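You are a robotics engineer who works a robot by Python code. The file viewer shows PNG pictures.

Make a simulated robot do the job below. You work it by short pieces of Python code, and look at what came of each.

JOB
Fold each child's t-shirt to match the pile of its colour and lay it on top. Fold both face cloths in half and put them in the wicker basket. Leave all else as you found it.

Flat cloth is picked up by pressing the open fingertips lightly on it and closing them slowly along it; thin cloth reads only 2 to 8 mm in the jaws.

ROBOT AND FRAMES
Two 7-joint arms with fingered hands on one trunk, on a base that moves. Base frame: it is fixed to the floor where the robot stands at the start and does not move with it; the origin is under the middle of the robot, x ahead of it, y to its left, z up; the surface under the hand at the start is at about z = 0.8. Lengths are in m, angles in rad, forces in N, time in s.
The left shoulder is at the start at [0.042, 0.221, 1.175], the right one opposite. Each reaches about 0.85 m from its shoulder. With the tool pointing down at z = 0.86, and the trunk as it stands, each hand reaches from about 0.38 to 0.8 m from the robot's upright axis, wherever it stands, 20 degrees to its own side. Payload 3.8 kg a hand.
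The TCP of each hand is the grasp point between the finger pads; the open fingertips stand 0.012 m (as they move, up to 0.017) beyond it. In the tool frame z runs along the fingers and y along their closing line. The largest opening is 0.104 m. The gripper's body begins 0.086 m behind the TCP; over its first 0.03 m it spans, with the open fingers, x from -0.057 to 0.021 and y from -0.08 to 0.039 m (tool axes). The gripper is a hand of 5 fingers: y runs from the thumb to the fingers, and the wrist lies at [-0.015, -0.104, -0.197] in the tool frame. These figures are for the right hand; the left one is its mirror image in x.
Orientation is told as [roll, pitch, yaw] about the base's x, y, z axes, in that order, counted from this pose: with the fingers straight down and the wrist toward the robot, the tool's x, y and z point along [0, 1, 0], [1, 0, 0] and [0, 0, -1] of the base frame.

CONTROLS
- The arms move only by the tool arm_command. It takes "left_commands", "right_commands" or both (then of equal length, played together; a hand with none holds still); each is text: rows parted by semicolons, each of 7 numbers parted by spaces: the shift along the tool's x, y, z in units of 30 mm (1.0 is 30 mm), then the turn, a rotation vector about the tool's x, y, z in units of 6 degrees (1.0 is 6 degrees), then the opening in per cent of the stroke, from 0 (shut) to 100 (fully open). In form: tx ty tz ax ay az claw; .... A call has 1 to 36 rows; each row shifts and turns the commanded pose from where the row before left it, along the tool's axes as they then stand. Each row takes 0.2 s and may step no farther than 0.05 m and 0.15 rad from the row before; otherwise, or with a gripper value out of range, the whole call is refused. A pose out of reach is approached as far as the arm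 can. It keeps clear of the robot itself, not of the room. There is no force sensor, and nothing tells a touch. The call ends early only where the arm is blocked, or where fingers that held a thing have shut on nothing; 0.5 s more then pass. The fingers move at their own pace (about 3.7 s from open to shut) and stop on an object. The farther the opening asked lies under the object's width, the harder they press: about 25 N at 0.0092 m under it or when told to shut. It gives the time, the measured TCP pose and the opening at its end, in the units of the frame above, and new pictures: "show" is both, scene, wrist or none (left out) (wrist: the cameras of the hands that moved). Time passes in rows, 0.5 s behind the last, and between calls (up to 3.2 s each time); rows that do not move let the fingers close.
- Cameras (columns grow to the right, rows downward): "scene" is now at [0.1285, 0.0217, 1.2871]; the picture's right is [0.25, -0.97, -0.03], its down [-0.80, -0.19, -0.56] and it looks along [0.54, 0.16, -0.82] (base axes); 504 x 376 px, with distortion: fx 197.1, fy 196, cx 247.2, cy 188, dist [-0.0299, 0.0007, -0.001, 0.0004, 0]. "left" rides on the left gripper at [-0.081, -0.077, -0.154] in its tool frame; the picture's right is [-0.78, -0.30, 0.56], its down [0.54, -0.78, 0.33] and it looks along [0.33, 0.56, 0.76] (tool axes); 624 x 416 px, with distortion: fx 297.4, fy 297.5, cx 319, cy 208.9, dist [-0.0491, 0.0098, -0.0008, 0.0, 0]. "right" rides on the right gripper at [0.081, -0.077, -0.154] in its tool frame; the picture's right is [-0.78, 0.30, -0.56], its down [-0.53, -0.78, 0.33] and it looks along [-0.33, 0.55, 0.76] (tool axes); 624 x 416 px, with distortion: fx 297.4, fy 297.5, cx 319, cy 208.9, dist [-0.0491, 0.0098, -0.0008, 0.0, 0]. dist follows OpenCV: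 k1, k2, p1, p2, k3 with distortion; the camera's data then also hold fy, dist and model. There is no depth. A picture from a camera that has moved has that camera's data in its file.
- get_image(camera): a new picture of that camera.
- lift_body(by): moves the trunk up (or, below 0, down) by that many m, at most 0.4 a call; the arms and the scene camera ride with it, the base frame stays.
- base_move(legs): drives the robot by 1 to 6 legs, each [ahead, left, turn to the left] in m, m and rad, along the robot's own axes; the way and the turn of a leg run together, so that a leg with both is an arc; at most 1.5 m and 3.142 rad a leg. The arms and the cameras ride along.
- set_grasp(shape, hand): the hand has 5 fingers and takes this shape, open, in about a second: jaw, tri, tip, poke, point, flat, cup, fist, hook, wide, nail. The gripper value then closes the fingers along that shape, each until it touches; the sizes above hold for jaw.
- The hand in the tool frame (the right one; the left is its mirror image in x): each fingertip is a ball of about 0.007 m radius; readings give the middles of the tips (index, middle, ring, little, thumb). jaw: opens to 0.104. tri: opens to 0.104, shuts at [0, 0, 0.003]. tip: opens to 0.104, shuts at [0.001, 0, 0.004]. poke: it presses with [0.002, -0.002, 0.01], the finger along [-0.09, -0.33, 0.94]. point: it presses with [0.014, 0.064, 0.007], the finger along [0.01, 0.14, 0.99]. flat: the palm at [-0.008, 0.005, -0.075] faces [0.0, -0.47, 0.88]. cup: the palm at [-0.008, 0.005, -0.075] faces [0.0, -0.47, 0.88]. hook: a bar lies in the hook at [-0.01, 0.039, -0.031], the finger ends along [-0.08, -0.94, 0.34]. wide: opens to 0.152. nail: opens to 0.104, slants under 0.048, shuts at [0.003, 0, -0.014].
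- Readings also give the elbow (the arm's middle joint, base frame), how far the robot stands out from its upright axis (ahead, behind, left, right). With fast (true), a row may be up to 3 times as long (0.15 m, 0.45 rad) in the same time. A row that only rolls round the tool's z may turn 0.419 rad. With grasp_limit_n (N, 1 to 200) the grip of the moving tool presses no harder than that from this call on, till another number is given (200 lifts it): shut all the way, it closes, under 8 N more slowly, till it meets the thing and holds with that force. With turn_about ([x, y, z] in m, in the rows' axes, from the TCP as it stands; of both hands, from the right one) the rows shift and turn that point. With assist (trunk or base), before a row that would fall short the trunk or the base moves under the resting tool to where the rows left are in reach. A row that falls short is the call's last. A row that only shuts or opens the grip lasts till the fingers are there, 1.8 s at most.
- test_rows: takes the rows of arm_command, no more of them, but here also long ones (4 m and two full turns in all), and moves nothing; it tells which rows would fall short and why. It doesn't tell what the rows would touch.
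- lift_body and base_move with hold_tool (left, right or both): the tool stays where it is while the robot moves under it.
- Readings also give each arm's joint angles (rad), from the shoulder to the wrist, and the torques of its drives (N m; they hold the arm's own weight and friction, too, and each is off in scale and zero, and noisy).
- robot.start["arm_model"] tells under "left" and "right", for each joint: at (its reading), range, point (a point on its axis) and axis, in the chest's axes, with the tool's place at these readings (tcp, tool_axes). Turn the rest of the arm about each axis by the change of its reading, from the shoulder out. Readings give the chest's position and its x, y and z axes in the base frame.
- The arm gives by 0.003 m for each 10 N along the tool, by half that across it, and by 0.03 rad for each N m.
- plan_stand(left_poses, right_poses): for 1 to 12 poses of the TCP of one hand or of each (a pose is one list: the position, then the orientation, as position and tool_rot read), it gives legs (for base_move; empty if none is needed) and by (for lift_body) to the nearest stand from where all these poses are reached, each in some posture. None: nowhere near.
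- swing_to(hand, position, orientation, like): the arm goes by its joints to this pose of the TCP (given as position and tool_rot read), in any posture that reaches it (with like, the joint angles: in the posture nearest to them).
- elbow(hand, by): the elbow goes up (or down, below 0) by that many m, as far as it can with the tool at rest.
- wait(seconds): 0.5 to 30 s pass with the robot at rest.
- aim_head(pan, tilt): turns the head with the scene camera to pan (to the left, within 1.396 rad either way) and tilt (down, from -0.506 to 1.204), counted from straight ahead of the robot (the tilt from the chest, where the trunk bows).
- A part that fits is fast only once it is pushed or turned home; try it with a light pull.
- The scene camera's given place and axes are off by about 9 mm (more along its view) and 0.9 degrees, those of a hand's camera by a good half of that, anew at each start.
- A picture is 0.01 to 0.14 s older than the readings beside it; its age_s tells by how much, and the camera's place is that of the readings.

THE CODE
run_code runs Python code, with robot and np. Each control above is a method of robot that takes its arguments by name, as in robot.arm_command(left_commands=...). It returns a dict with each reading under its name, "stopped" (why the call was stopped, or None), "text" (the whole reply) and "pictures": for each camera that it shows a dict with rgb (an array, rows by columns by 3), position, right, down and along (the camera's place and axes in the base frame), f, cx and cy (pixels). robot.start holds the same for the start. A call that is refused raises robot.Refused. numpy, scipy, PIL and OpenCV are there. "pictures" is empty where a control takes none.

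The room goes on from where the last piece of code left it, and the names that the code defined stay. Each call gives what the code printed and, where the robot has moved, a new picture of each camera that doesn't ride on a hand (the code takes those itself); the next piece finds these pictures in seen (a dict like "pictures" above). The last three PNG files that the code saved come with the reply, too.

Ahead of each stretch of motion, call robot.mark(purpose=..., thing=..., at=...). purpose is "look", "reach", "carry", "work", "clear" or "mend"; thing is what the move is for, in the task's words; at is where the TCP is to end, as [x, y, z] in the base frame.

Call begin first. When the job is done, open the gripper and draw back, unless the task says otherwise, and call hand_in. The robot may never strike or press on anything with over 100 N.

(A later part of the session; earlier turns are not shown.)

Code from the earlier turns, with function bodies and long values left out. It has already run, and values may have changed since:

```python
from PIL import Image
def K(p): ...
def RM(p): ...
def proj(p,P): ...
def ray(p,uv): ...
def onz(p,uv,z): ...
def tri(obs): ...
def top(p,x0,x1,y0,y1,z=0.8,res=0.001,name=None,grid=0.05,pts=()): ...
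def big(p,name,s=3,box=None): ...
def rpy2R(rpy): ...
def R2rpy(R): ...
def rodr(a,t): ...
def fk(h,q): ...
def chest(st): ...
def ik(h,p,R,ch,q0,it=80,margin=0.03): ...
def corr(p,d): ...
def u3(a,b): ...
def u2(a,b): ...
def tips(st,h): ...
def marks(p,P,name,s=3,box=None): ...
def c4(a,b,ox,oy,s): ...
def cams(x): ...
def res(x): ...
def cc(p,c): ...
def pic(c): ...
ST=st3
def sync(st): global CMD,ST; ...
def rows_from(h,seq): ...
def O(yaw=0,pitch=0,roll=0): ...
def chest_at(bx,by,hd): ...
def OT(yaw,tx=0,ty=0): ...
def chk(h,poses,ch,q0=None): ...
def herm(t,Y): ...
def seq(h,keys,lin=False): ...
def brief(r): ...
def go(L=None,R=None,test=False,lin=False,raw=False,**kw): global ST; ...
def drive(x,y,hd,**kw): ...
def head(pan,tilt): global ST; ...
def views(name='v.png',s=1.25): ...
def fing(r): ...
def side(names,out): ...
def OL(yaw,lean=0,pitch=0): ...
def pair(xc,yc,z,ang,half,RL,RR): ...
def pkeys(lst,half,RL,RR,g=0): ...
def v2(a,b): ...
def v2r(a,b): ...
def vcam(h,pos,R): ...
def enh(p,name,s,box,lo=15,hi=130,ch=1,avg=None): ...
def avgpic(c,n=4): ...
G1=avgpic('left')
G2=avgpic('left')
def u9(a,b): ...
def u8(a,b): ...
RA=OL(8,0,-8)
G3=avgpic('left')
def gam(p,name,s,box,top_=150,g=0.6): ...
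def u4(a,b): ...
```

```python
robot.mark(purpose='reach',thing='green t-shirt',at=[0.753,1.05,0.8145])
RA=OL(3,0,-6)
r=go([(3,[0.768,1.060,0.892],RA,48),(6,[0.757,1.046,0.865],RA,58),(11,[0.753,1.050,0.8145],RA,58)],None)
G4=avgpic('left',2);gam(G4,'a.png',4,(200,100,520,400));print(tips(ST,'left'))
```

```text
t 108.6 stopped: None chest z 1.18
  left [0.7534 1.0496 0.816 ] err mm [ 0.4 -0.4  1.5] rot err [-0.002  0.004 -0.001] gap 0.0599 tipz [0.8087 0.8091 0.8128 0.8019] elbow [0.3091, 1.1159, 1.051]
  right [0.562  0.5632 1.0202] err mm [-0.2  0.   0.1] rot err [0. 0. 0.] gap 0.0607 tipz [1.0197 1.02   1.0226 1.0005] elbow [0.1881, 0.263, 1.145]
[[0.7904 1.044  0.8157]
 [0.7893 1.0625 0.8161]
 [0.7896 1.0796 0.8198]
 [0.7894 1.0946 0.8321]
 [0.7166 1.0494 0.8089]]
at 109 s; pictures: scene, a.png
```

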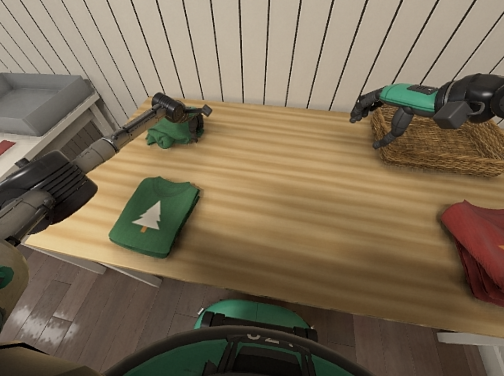

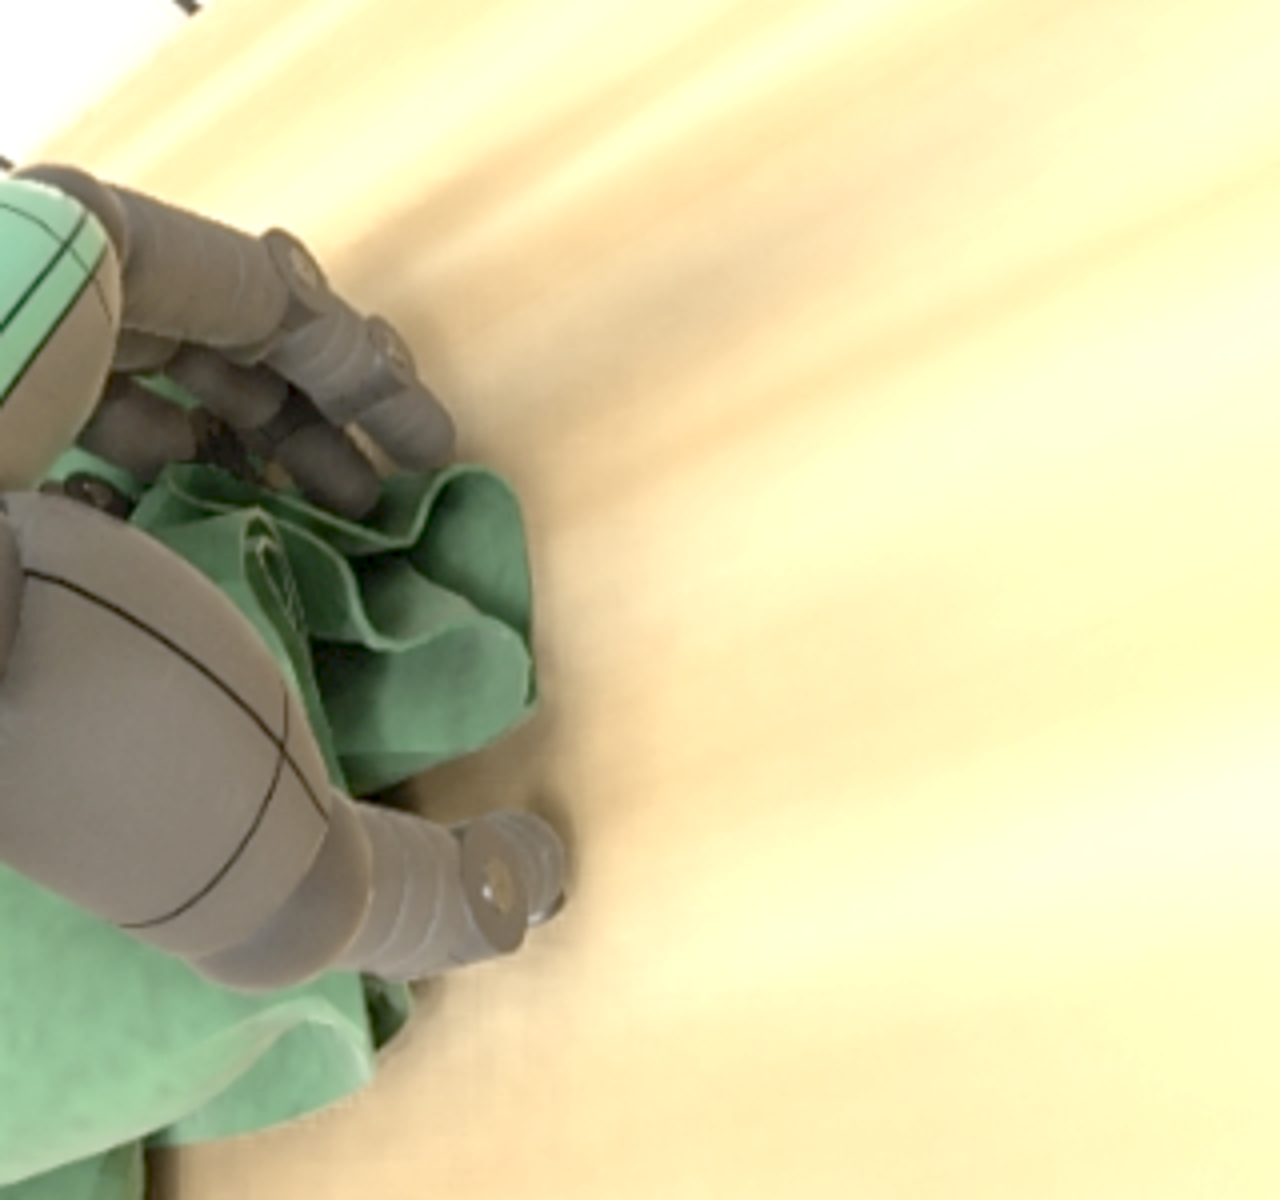

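```python
r=go([(13,[0.745,1.055,0.8155],RA,0),(15,None,None,0)],None,lin=True)
G5=avgpic('left',2);gam(G5,'b.png',4,(200,100,520,400))
if r['left_finger_gap']>0.003:
    robot.mark(purpose='carry',thing='green t-shirt',at=[0.64,0.76,1.40])
    r=go([(3,[0.742,1.05,0.85],RA,0),(12,[0.72,0.97,1.10],OL(-5,0,-30),0),(24,[0.64,0.76,1.40],OL(-20,0,-60),0)],[(24,[0.47,0.52,1.03],OL(25,0,-55),60)])
    H1=head(0.0,0.42);big(H1,'a.png')
    l,rr=views()
```

```text
t 112.8 stopped: None chest z 1.1799
  left [0.7453 1.0543 0.8148] err mm [ 0.3 -0.7 -0.7] rot err [-0.     0.004 -0.   ] gap 0.0063 tipz [0.8045 0.8062 0.8081 0.8074] elbow [0.301, 1.126, 1.049]
  right [0.5624 0.5632 1.02  ] err mm [ 0.2  0.  -0.1] rot err [0. 0. 0.] gap 0.0607 tipz [1.0195 1.0198 1.0224 1.0003] elbow [0.1881, 0.263, 1.145]
t 118.1 stopped: None chest z 1.1788
  left [0.6404 0.7608 1.4002] err mm [0.4 0.8 0.2] rot err [-0.004 -0.001  0.003] gap 0.0041 tipz [1.4017 1.3996 1.3966 1.3933] elbow [0.3551, 1.0851, 1.1921]
  right [0.4701 0.5205 1.0304] err mm [0.1 0.5 0.4] rot err [-0.004  0.     0.001] gap 0.0607 tipz [1.0524 1.0528 1.0542 0.9901] elbow [-0.0259, 0.283, 1.0701]
at 120 s; pictures: scene, b.png, a.png, v.png
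```

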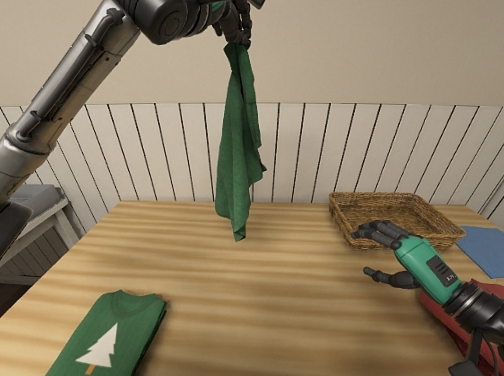

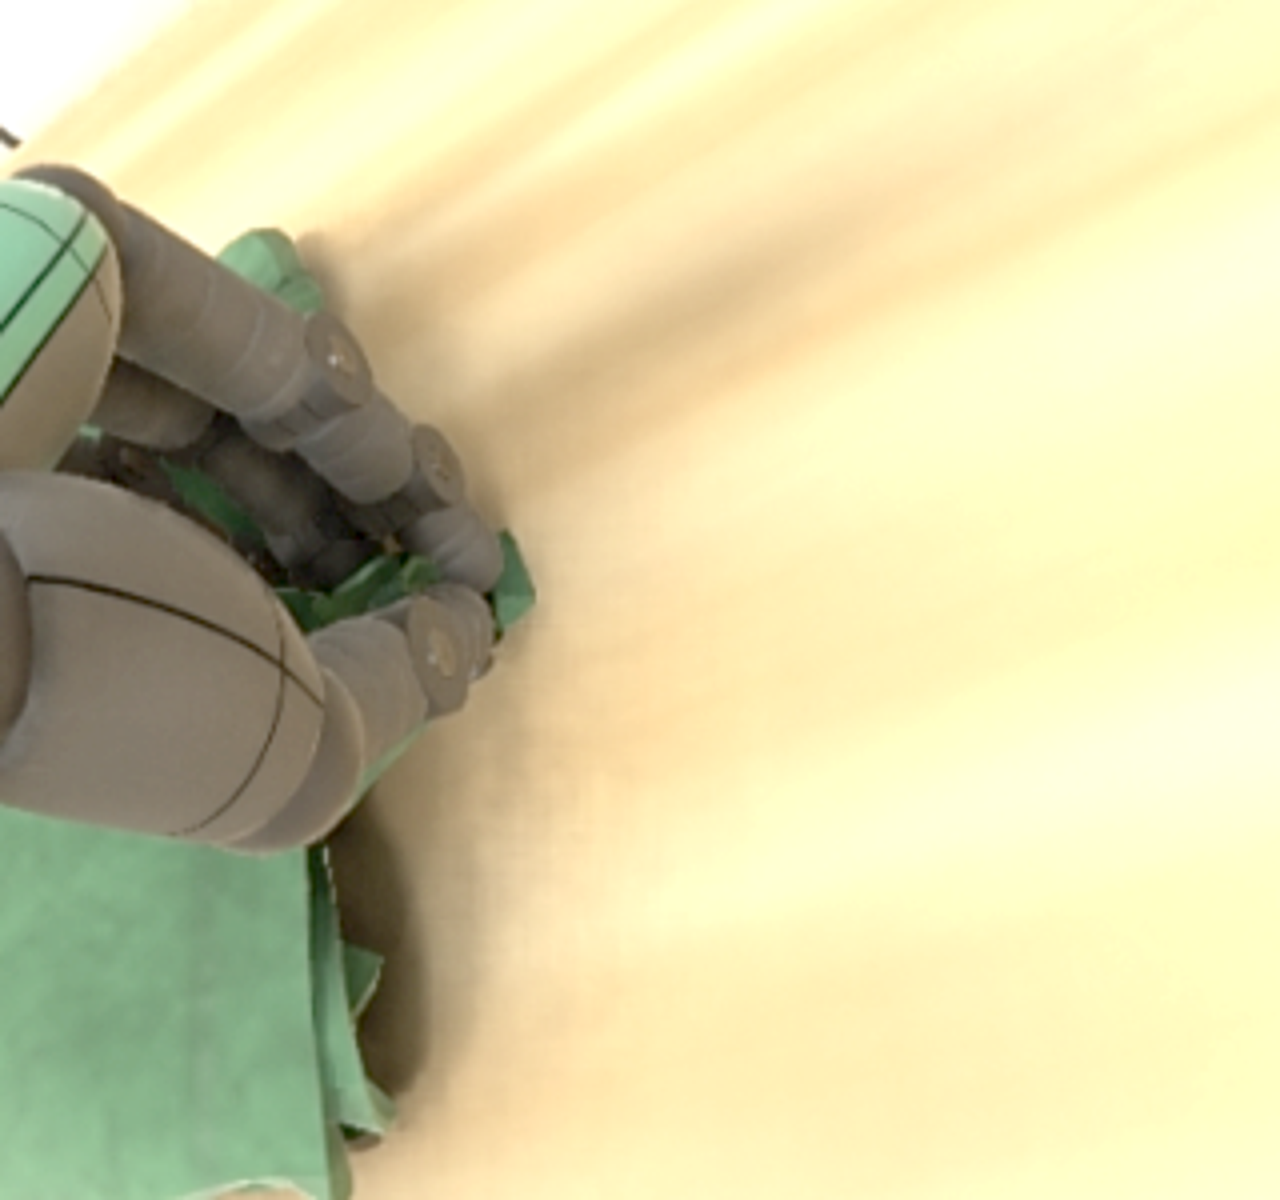

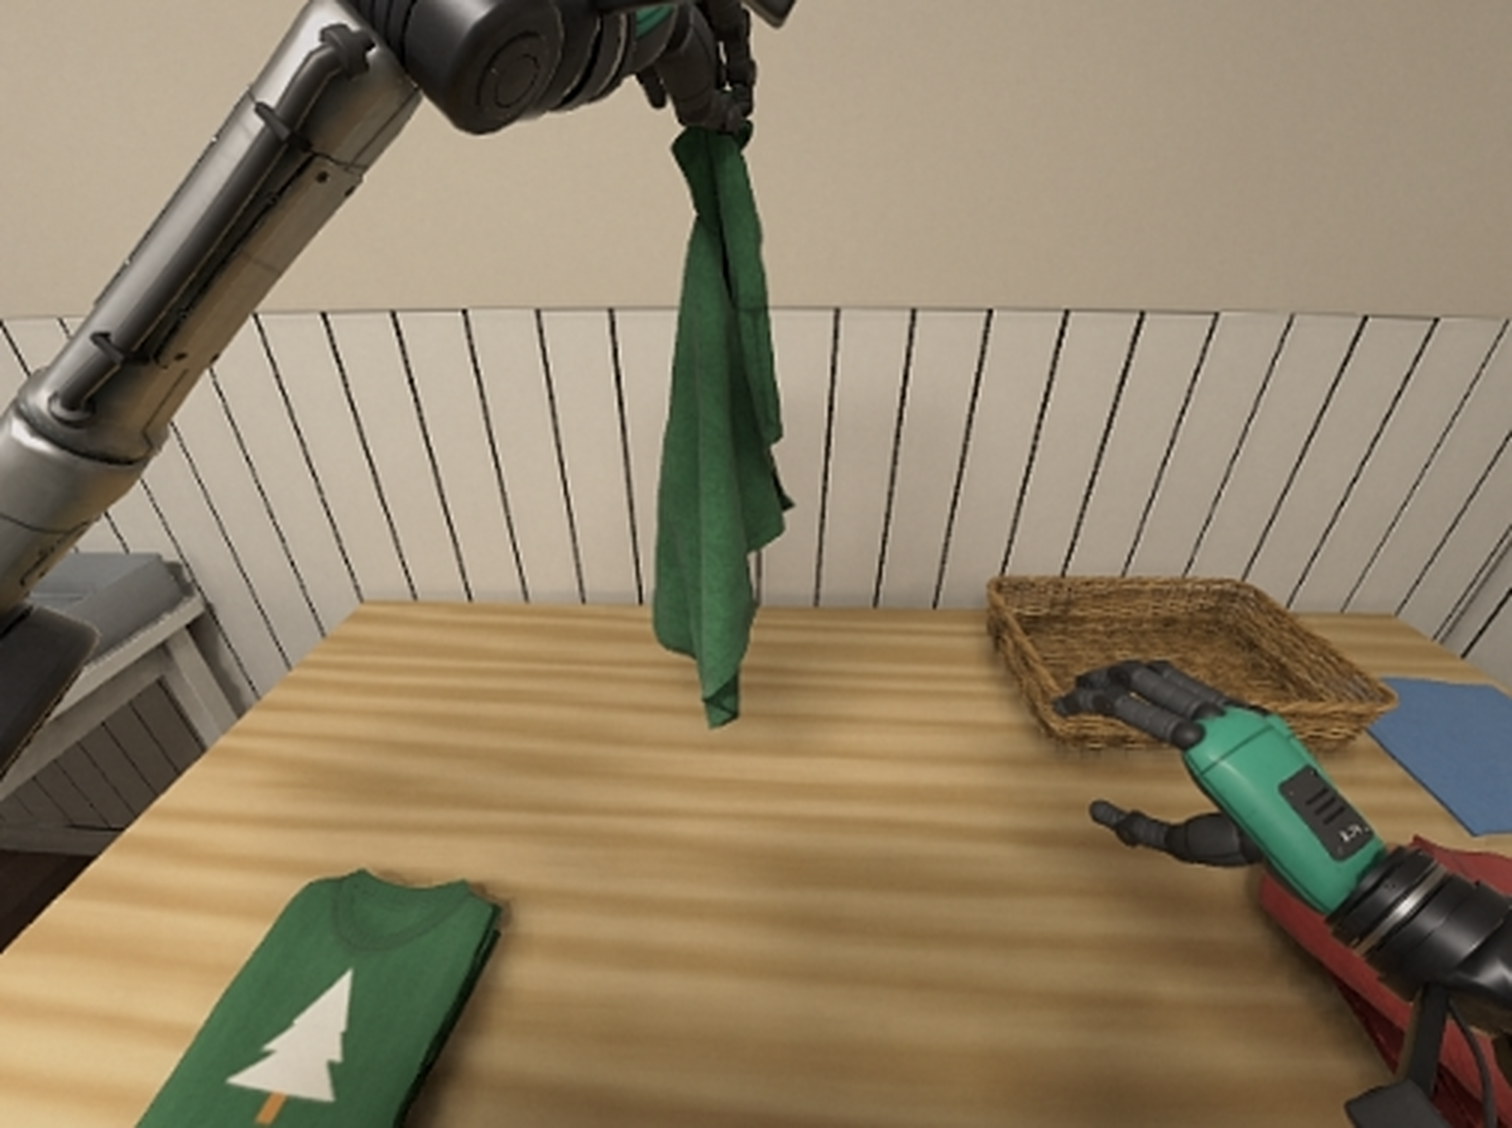

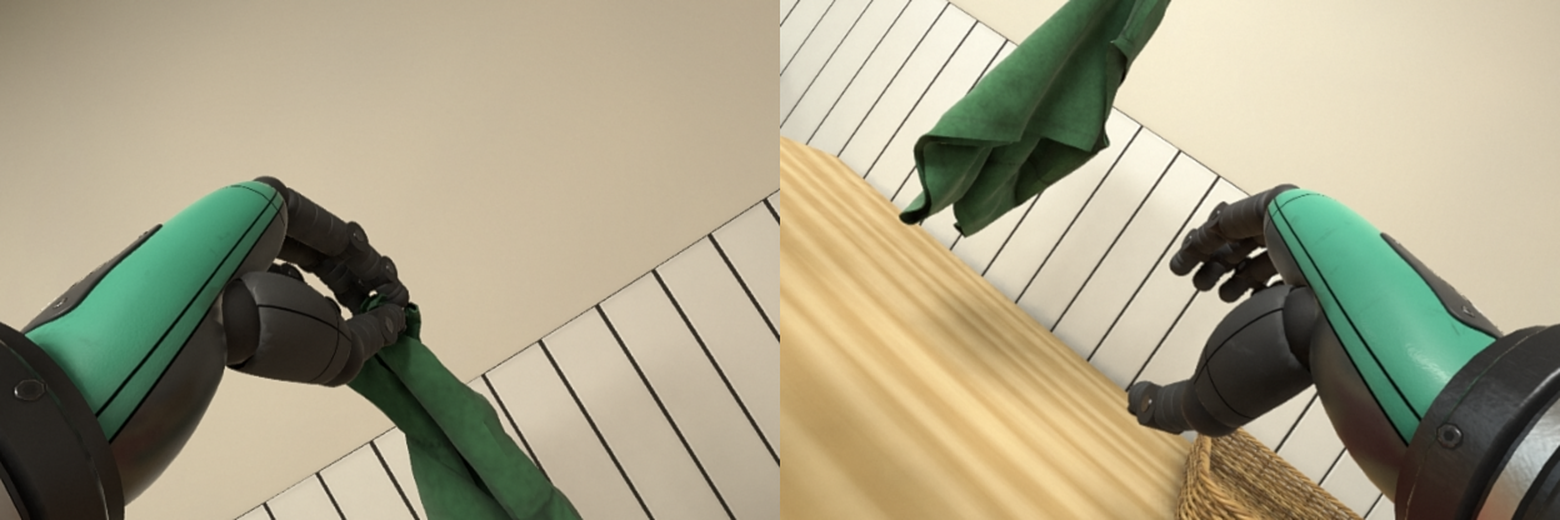

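```python
H1=avgpic('scene');HR=avgpic('right');HL=avgpic('left')
gam(H1,'a.png',6,(200,30,290,250),130);gam(HR,'b.png',5,(85,0,330,200),130);gam(HL,'c.png',5,(270,220,480,416),130)
side(['a.png','c.png'],'a.png')
```

```text
at 122 s; pictures: b.png, c.png, a.png
```

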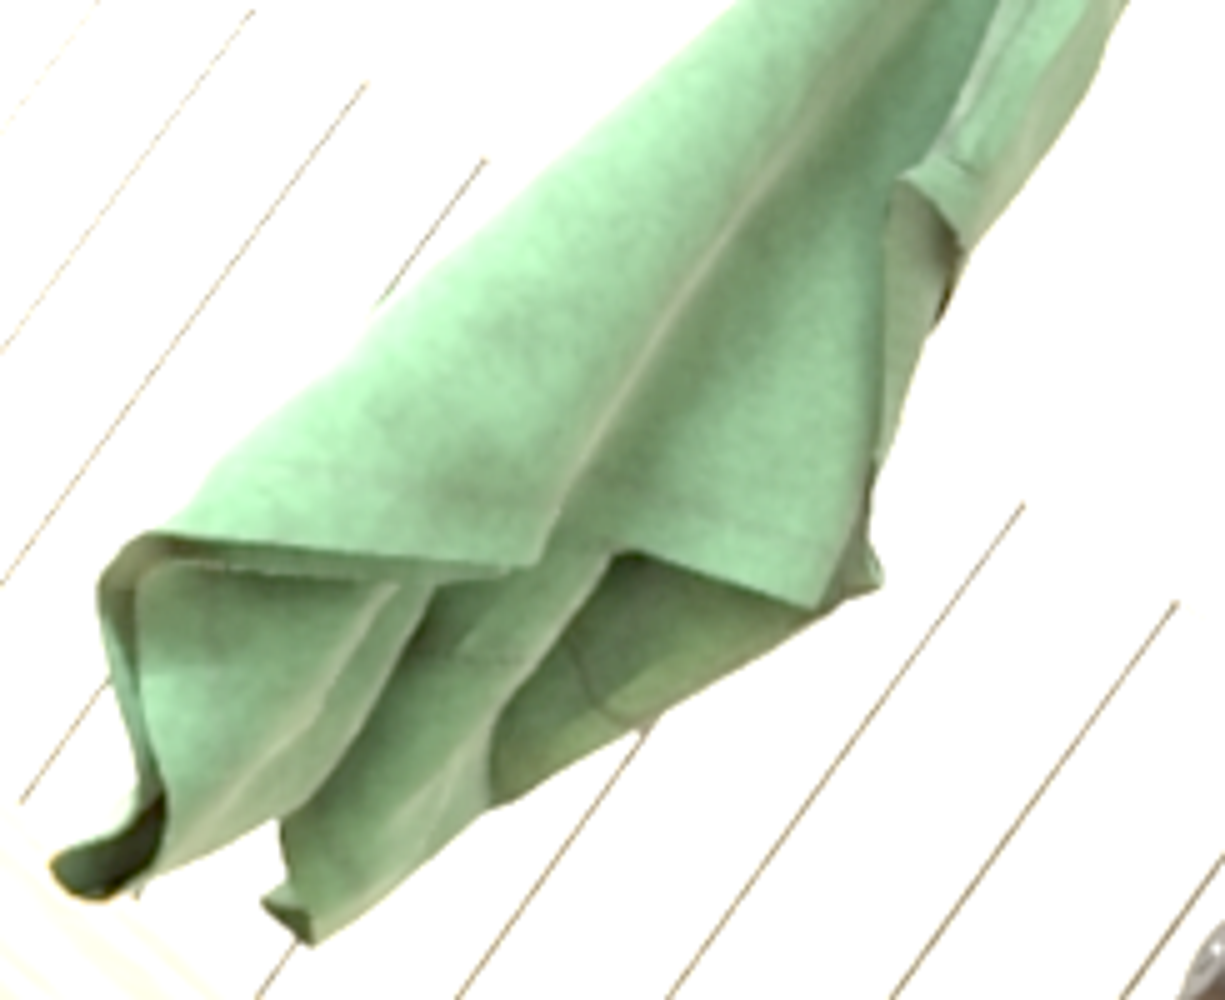

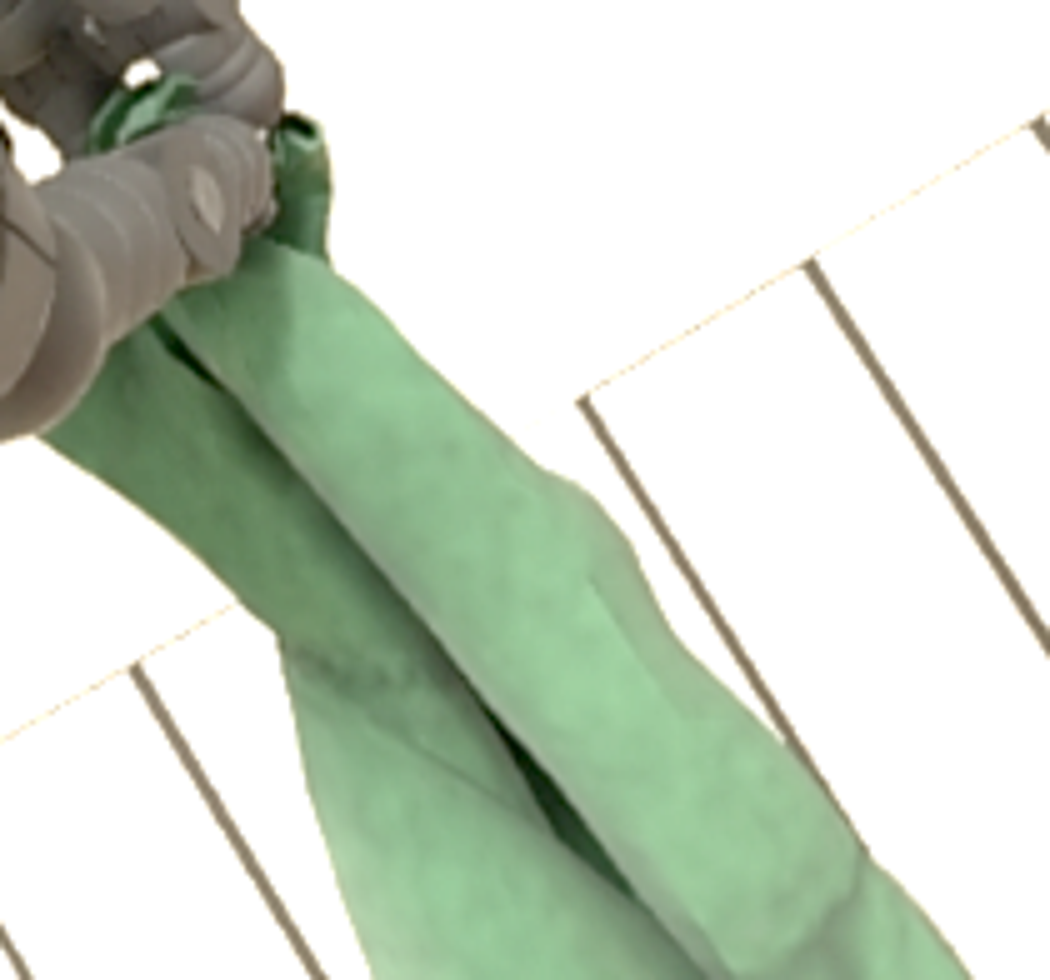

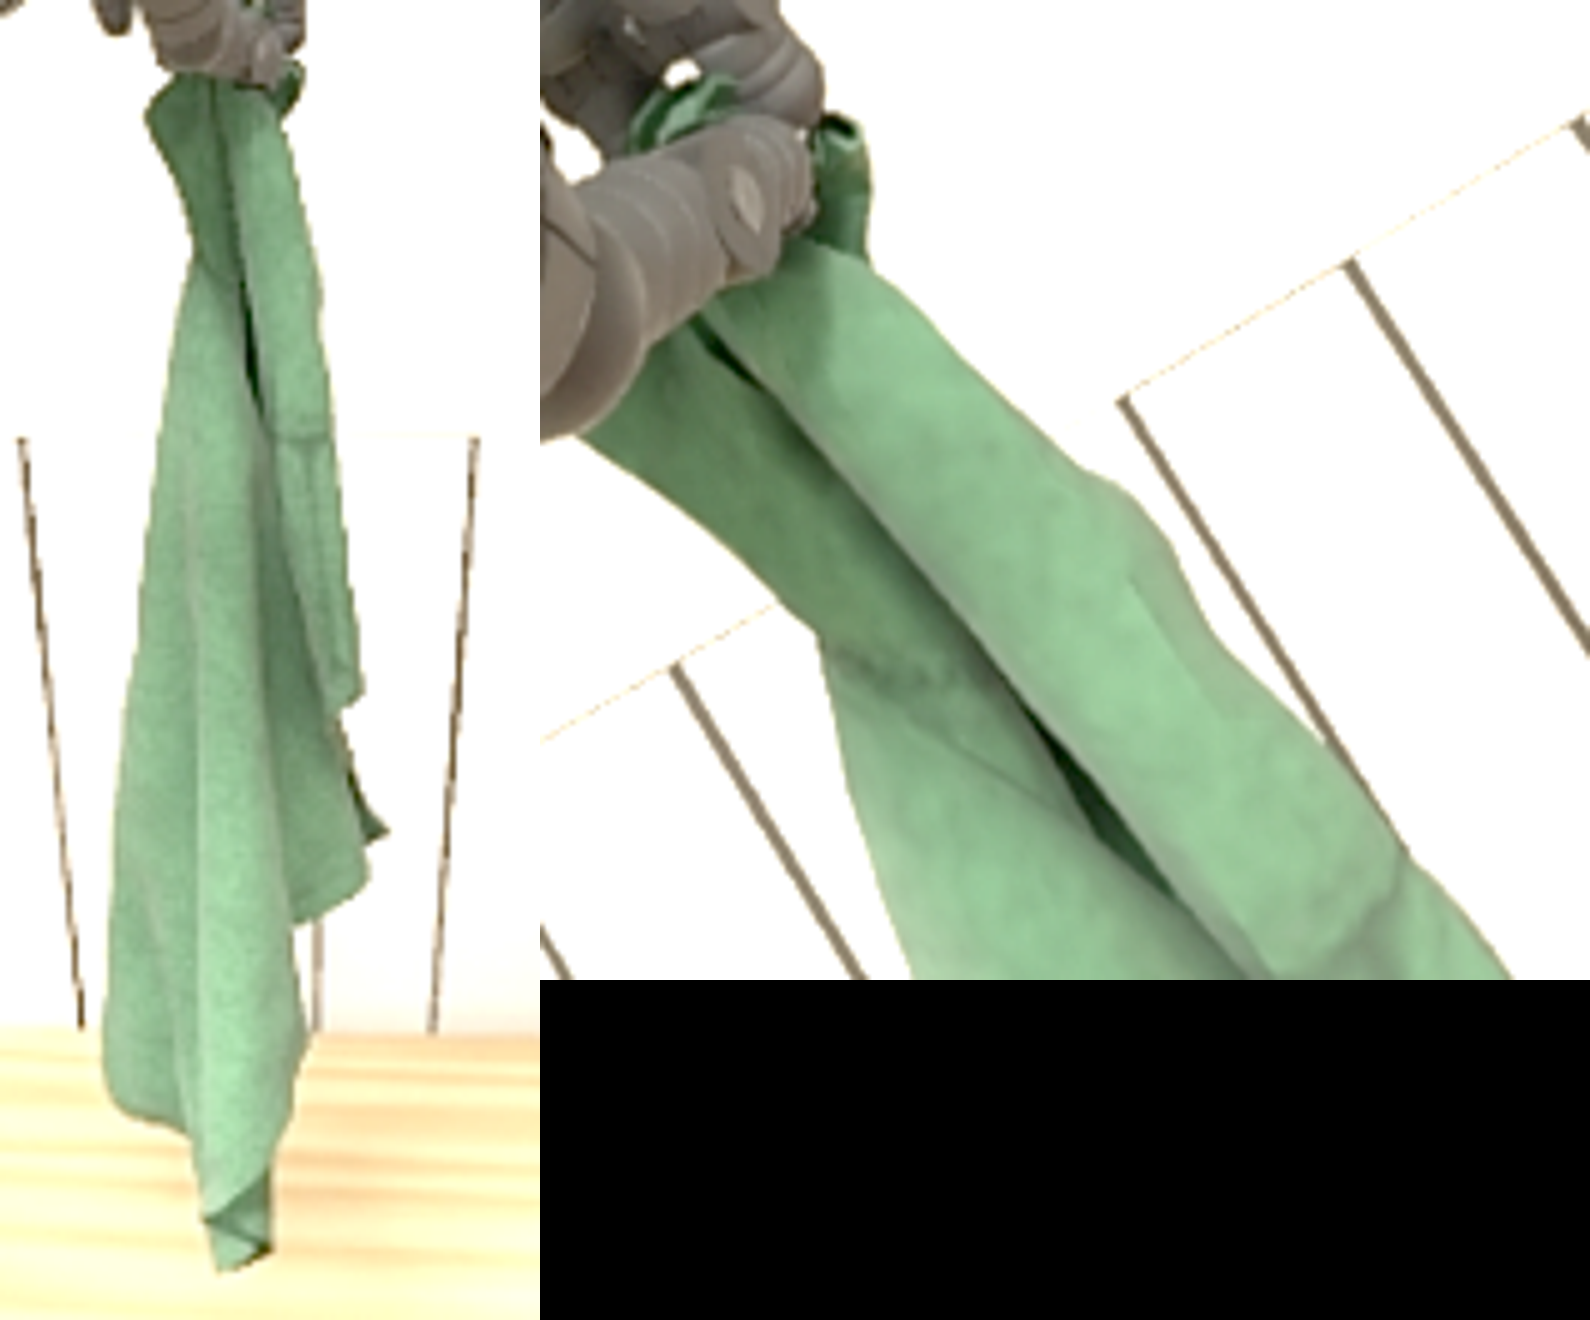

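```python
def s6(a,b):return c4(a,b,200,30,6)
def r5(a,b):return c4(a,b,85,0,5)
pin=np.array(ST['left_position'])
for nm,a,b in [('low near',(222,1270),(55,868)),('low near2',(272,1250),(150,870)),('low near3',(205,1218),(55,868)),('hem knee',(108,1085),(105,590)),('hem fold',(205,1218),(150,535)),('corner?',(368,880),(810,605)),('tip2',(388,830),(880,587)),('tip1',(335,712),(900,178)),('hem mid',(295,922),(625,550)),('hem mid2',(305,1045),(530,565)),('cuff2',(272,1250),(312,945)),('cuff2b',(222,1270),(265,902))]:
    X,e=tri([(H1,s6(*a)),(HR,r5(*b))]);print(nm,X,np.round(e,1),'from pinch %.3f'%np.linalg.norm(X-pin))
gam(HR,'a.png',10,(230,0,330,130),110,0.7)
```

```text
low near [0.5845 0.7816 0.9473] [0.7 1.9] from pinch 0.457
low near2 [0.5821 0.759  0.9613] [0.5 1.4] from pinch 0.442
low near3 [0.6093 0.7947 0.9458] [2.4 6.6] from pinch 0.456
hem knee [0.6267 0.8398 1.0075] [3.9 9.5] from pinch 0.401
hem fold [0.5466 0.7809 1.0213] [3.5 9.5] from pinch 0.391
corner? [0.6722 0.7129 1.1022] [1.2 2.3] from pinch 0.303
tip2 [0.6854 0.7042 1.1201] [0.7 1.4] from pinch 0.289
tip1 [0.6214 0.7323 1.1974] [0.9 1.6] from pinch 0.205
hem mid [0.6513 0.7498 1.0877] [0.8 1.7] from pinch 0.313
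hem mid2 [0.6005 0.7416 1.0635] [2.1 4.9] from pinch 0.339
cuff2 [0.61   0.7498 0.9511] [ 6.  15.6] from pinch 0.450
cuff2b [0.6046 0.7693 0.9503] [ 8.2 21.5] from pinch 0.451
at 122 s; pictures: a.png
```

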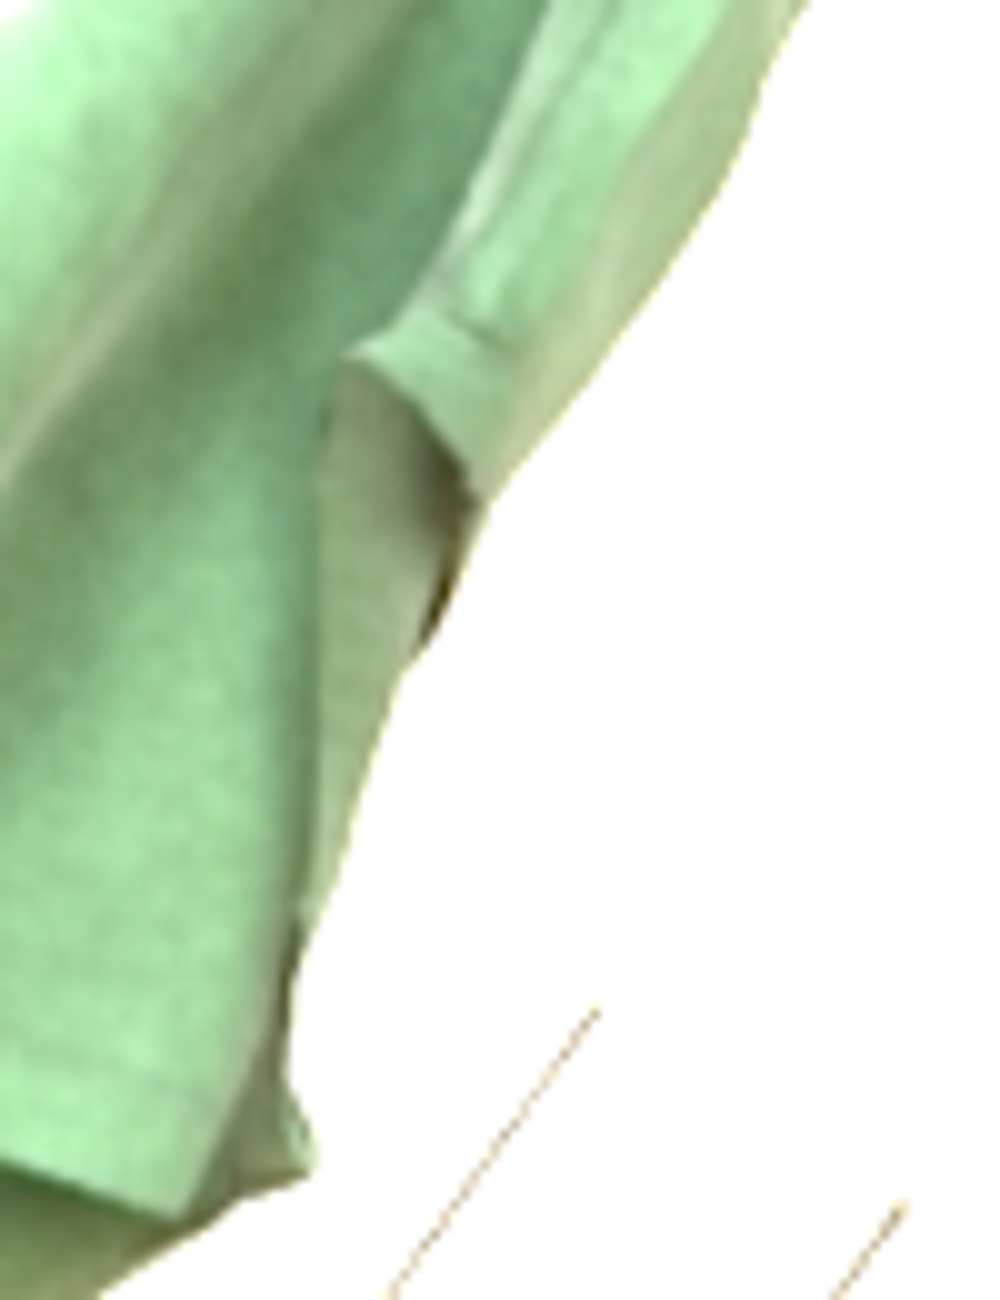

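```python
def FR(y,z):
    z=np.array(z,float);z/=np.linalg.norm(z);y=np.array(y,float);y-=z*(y@z);y/=np.linalg.norm(y);return np.c_[np.cross(y,z),y,z]
robot.mark(purpose='reach',thing='green t-shirt',at=[0.56,0.72,0.99])
RH=FR([1,0,0.0],[0.0,0.92,-0.38])
Lk=[(16,[0.57,0.77,1.44],OL(-85,0,-55),0)];Rk=[(16,[0.55,0.58,1.02],RH,60)]
r=go(Lk,Rk)
robot.wait(seconds=1.5)
H2=avgpic('scene',2);HR=avgpic('right',2);gam(H2,'a.png',5,(170,0,330,290),130);big(HR,'b.png',2)
```

```text
t 126.9 stopped: None chest z 1.1794
  left [0.57   0.7711 1.4399] err mm [ 0.   1.1 -0.1] rot err [-0.003  0.001  0.001] gap 0.0041 tipz [1.4406 1.4387 1.4361 1.433 ] elbow [0.3627, 1.0539, 1.2149]
  right [0.5505 0.5783 1.0213] err mm [ 0.5 -1.7  1.3] rot err [ 0.006 -0.    -0.01 ] gap 0.0607 tipz [1.0184 1.0032 0.9882 1.0132] elbow [0.1569, 0.252, 1.1638]
at 128 s; pictures: scene, a.png, b.png
```

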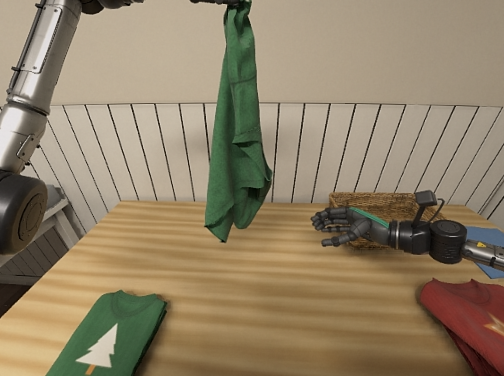

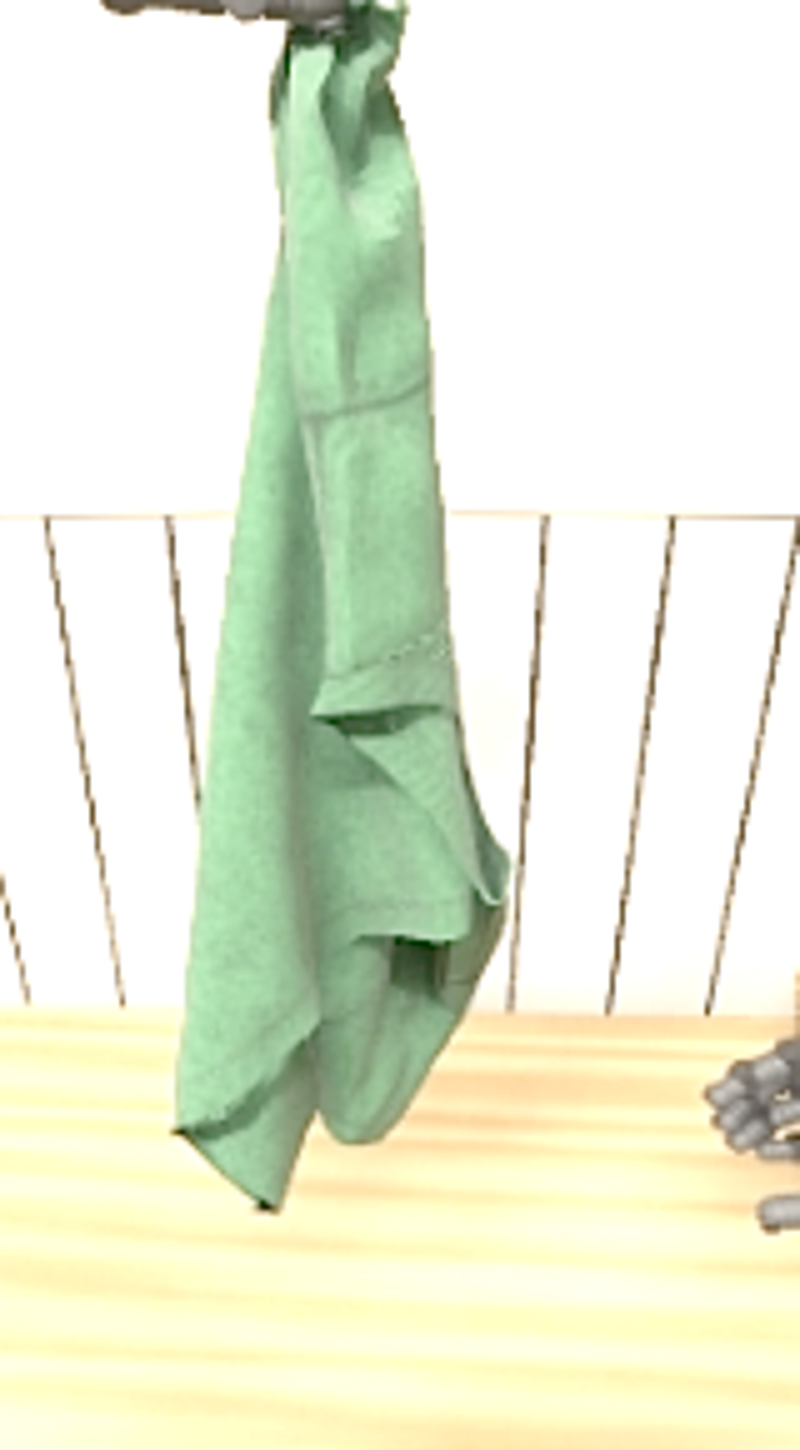

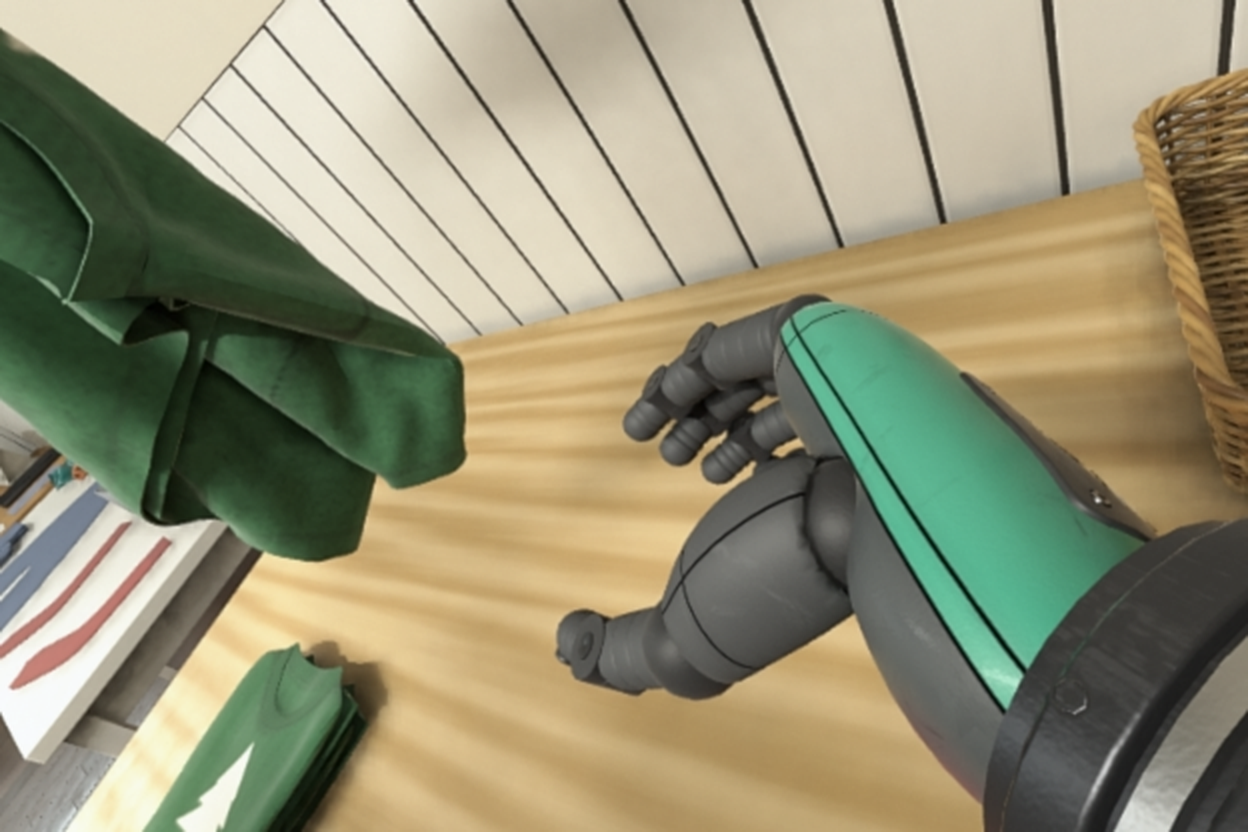

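```python
HR=avgpic('right',6);H2=avgpic('scene',6);HL=avgpic('left',4)
gam(HR,'a.png',5,(0,0,250,290),110,0.65);gam(H2,'b.png',10,(195,120,285,250),110,0.7);gam(HL,'c.png',4,(270,200,560,416),130,0.7)
```

```text
at 128 s; pictures: a.png, b.png, c.png
```

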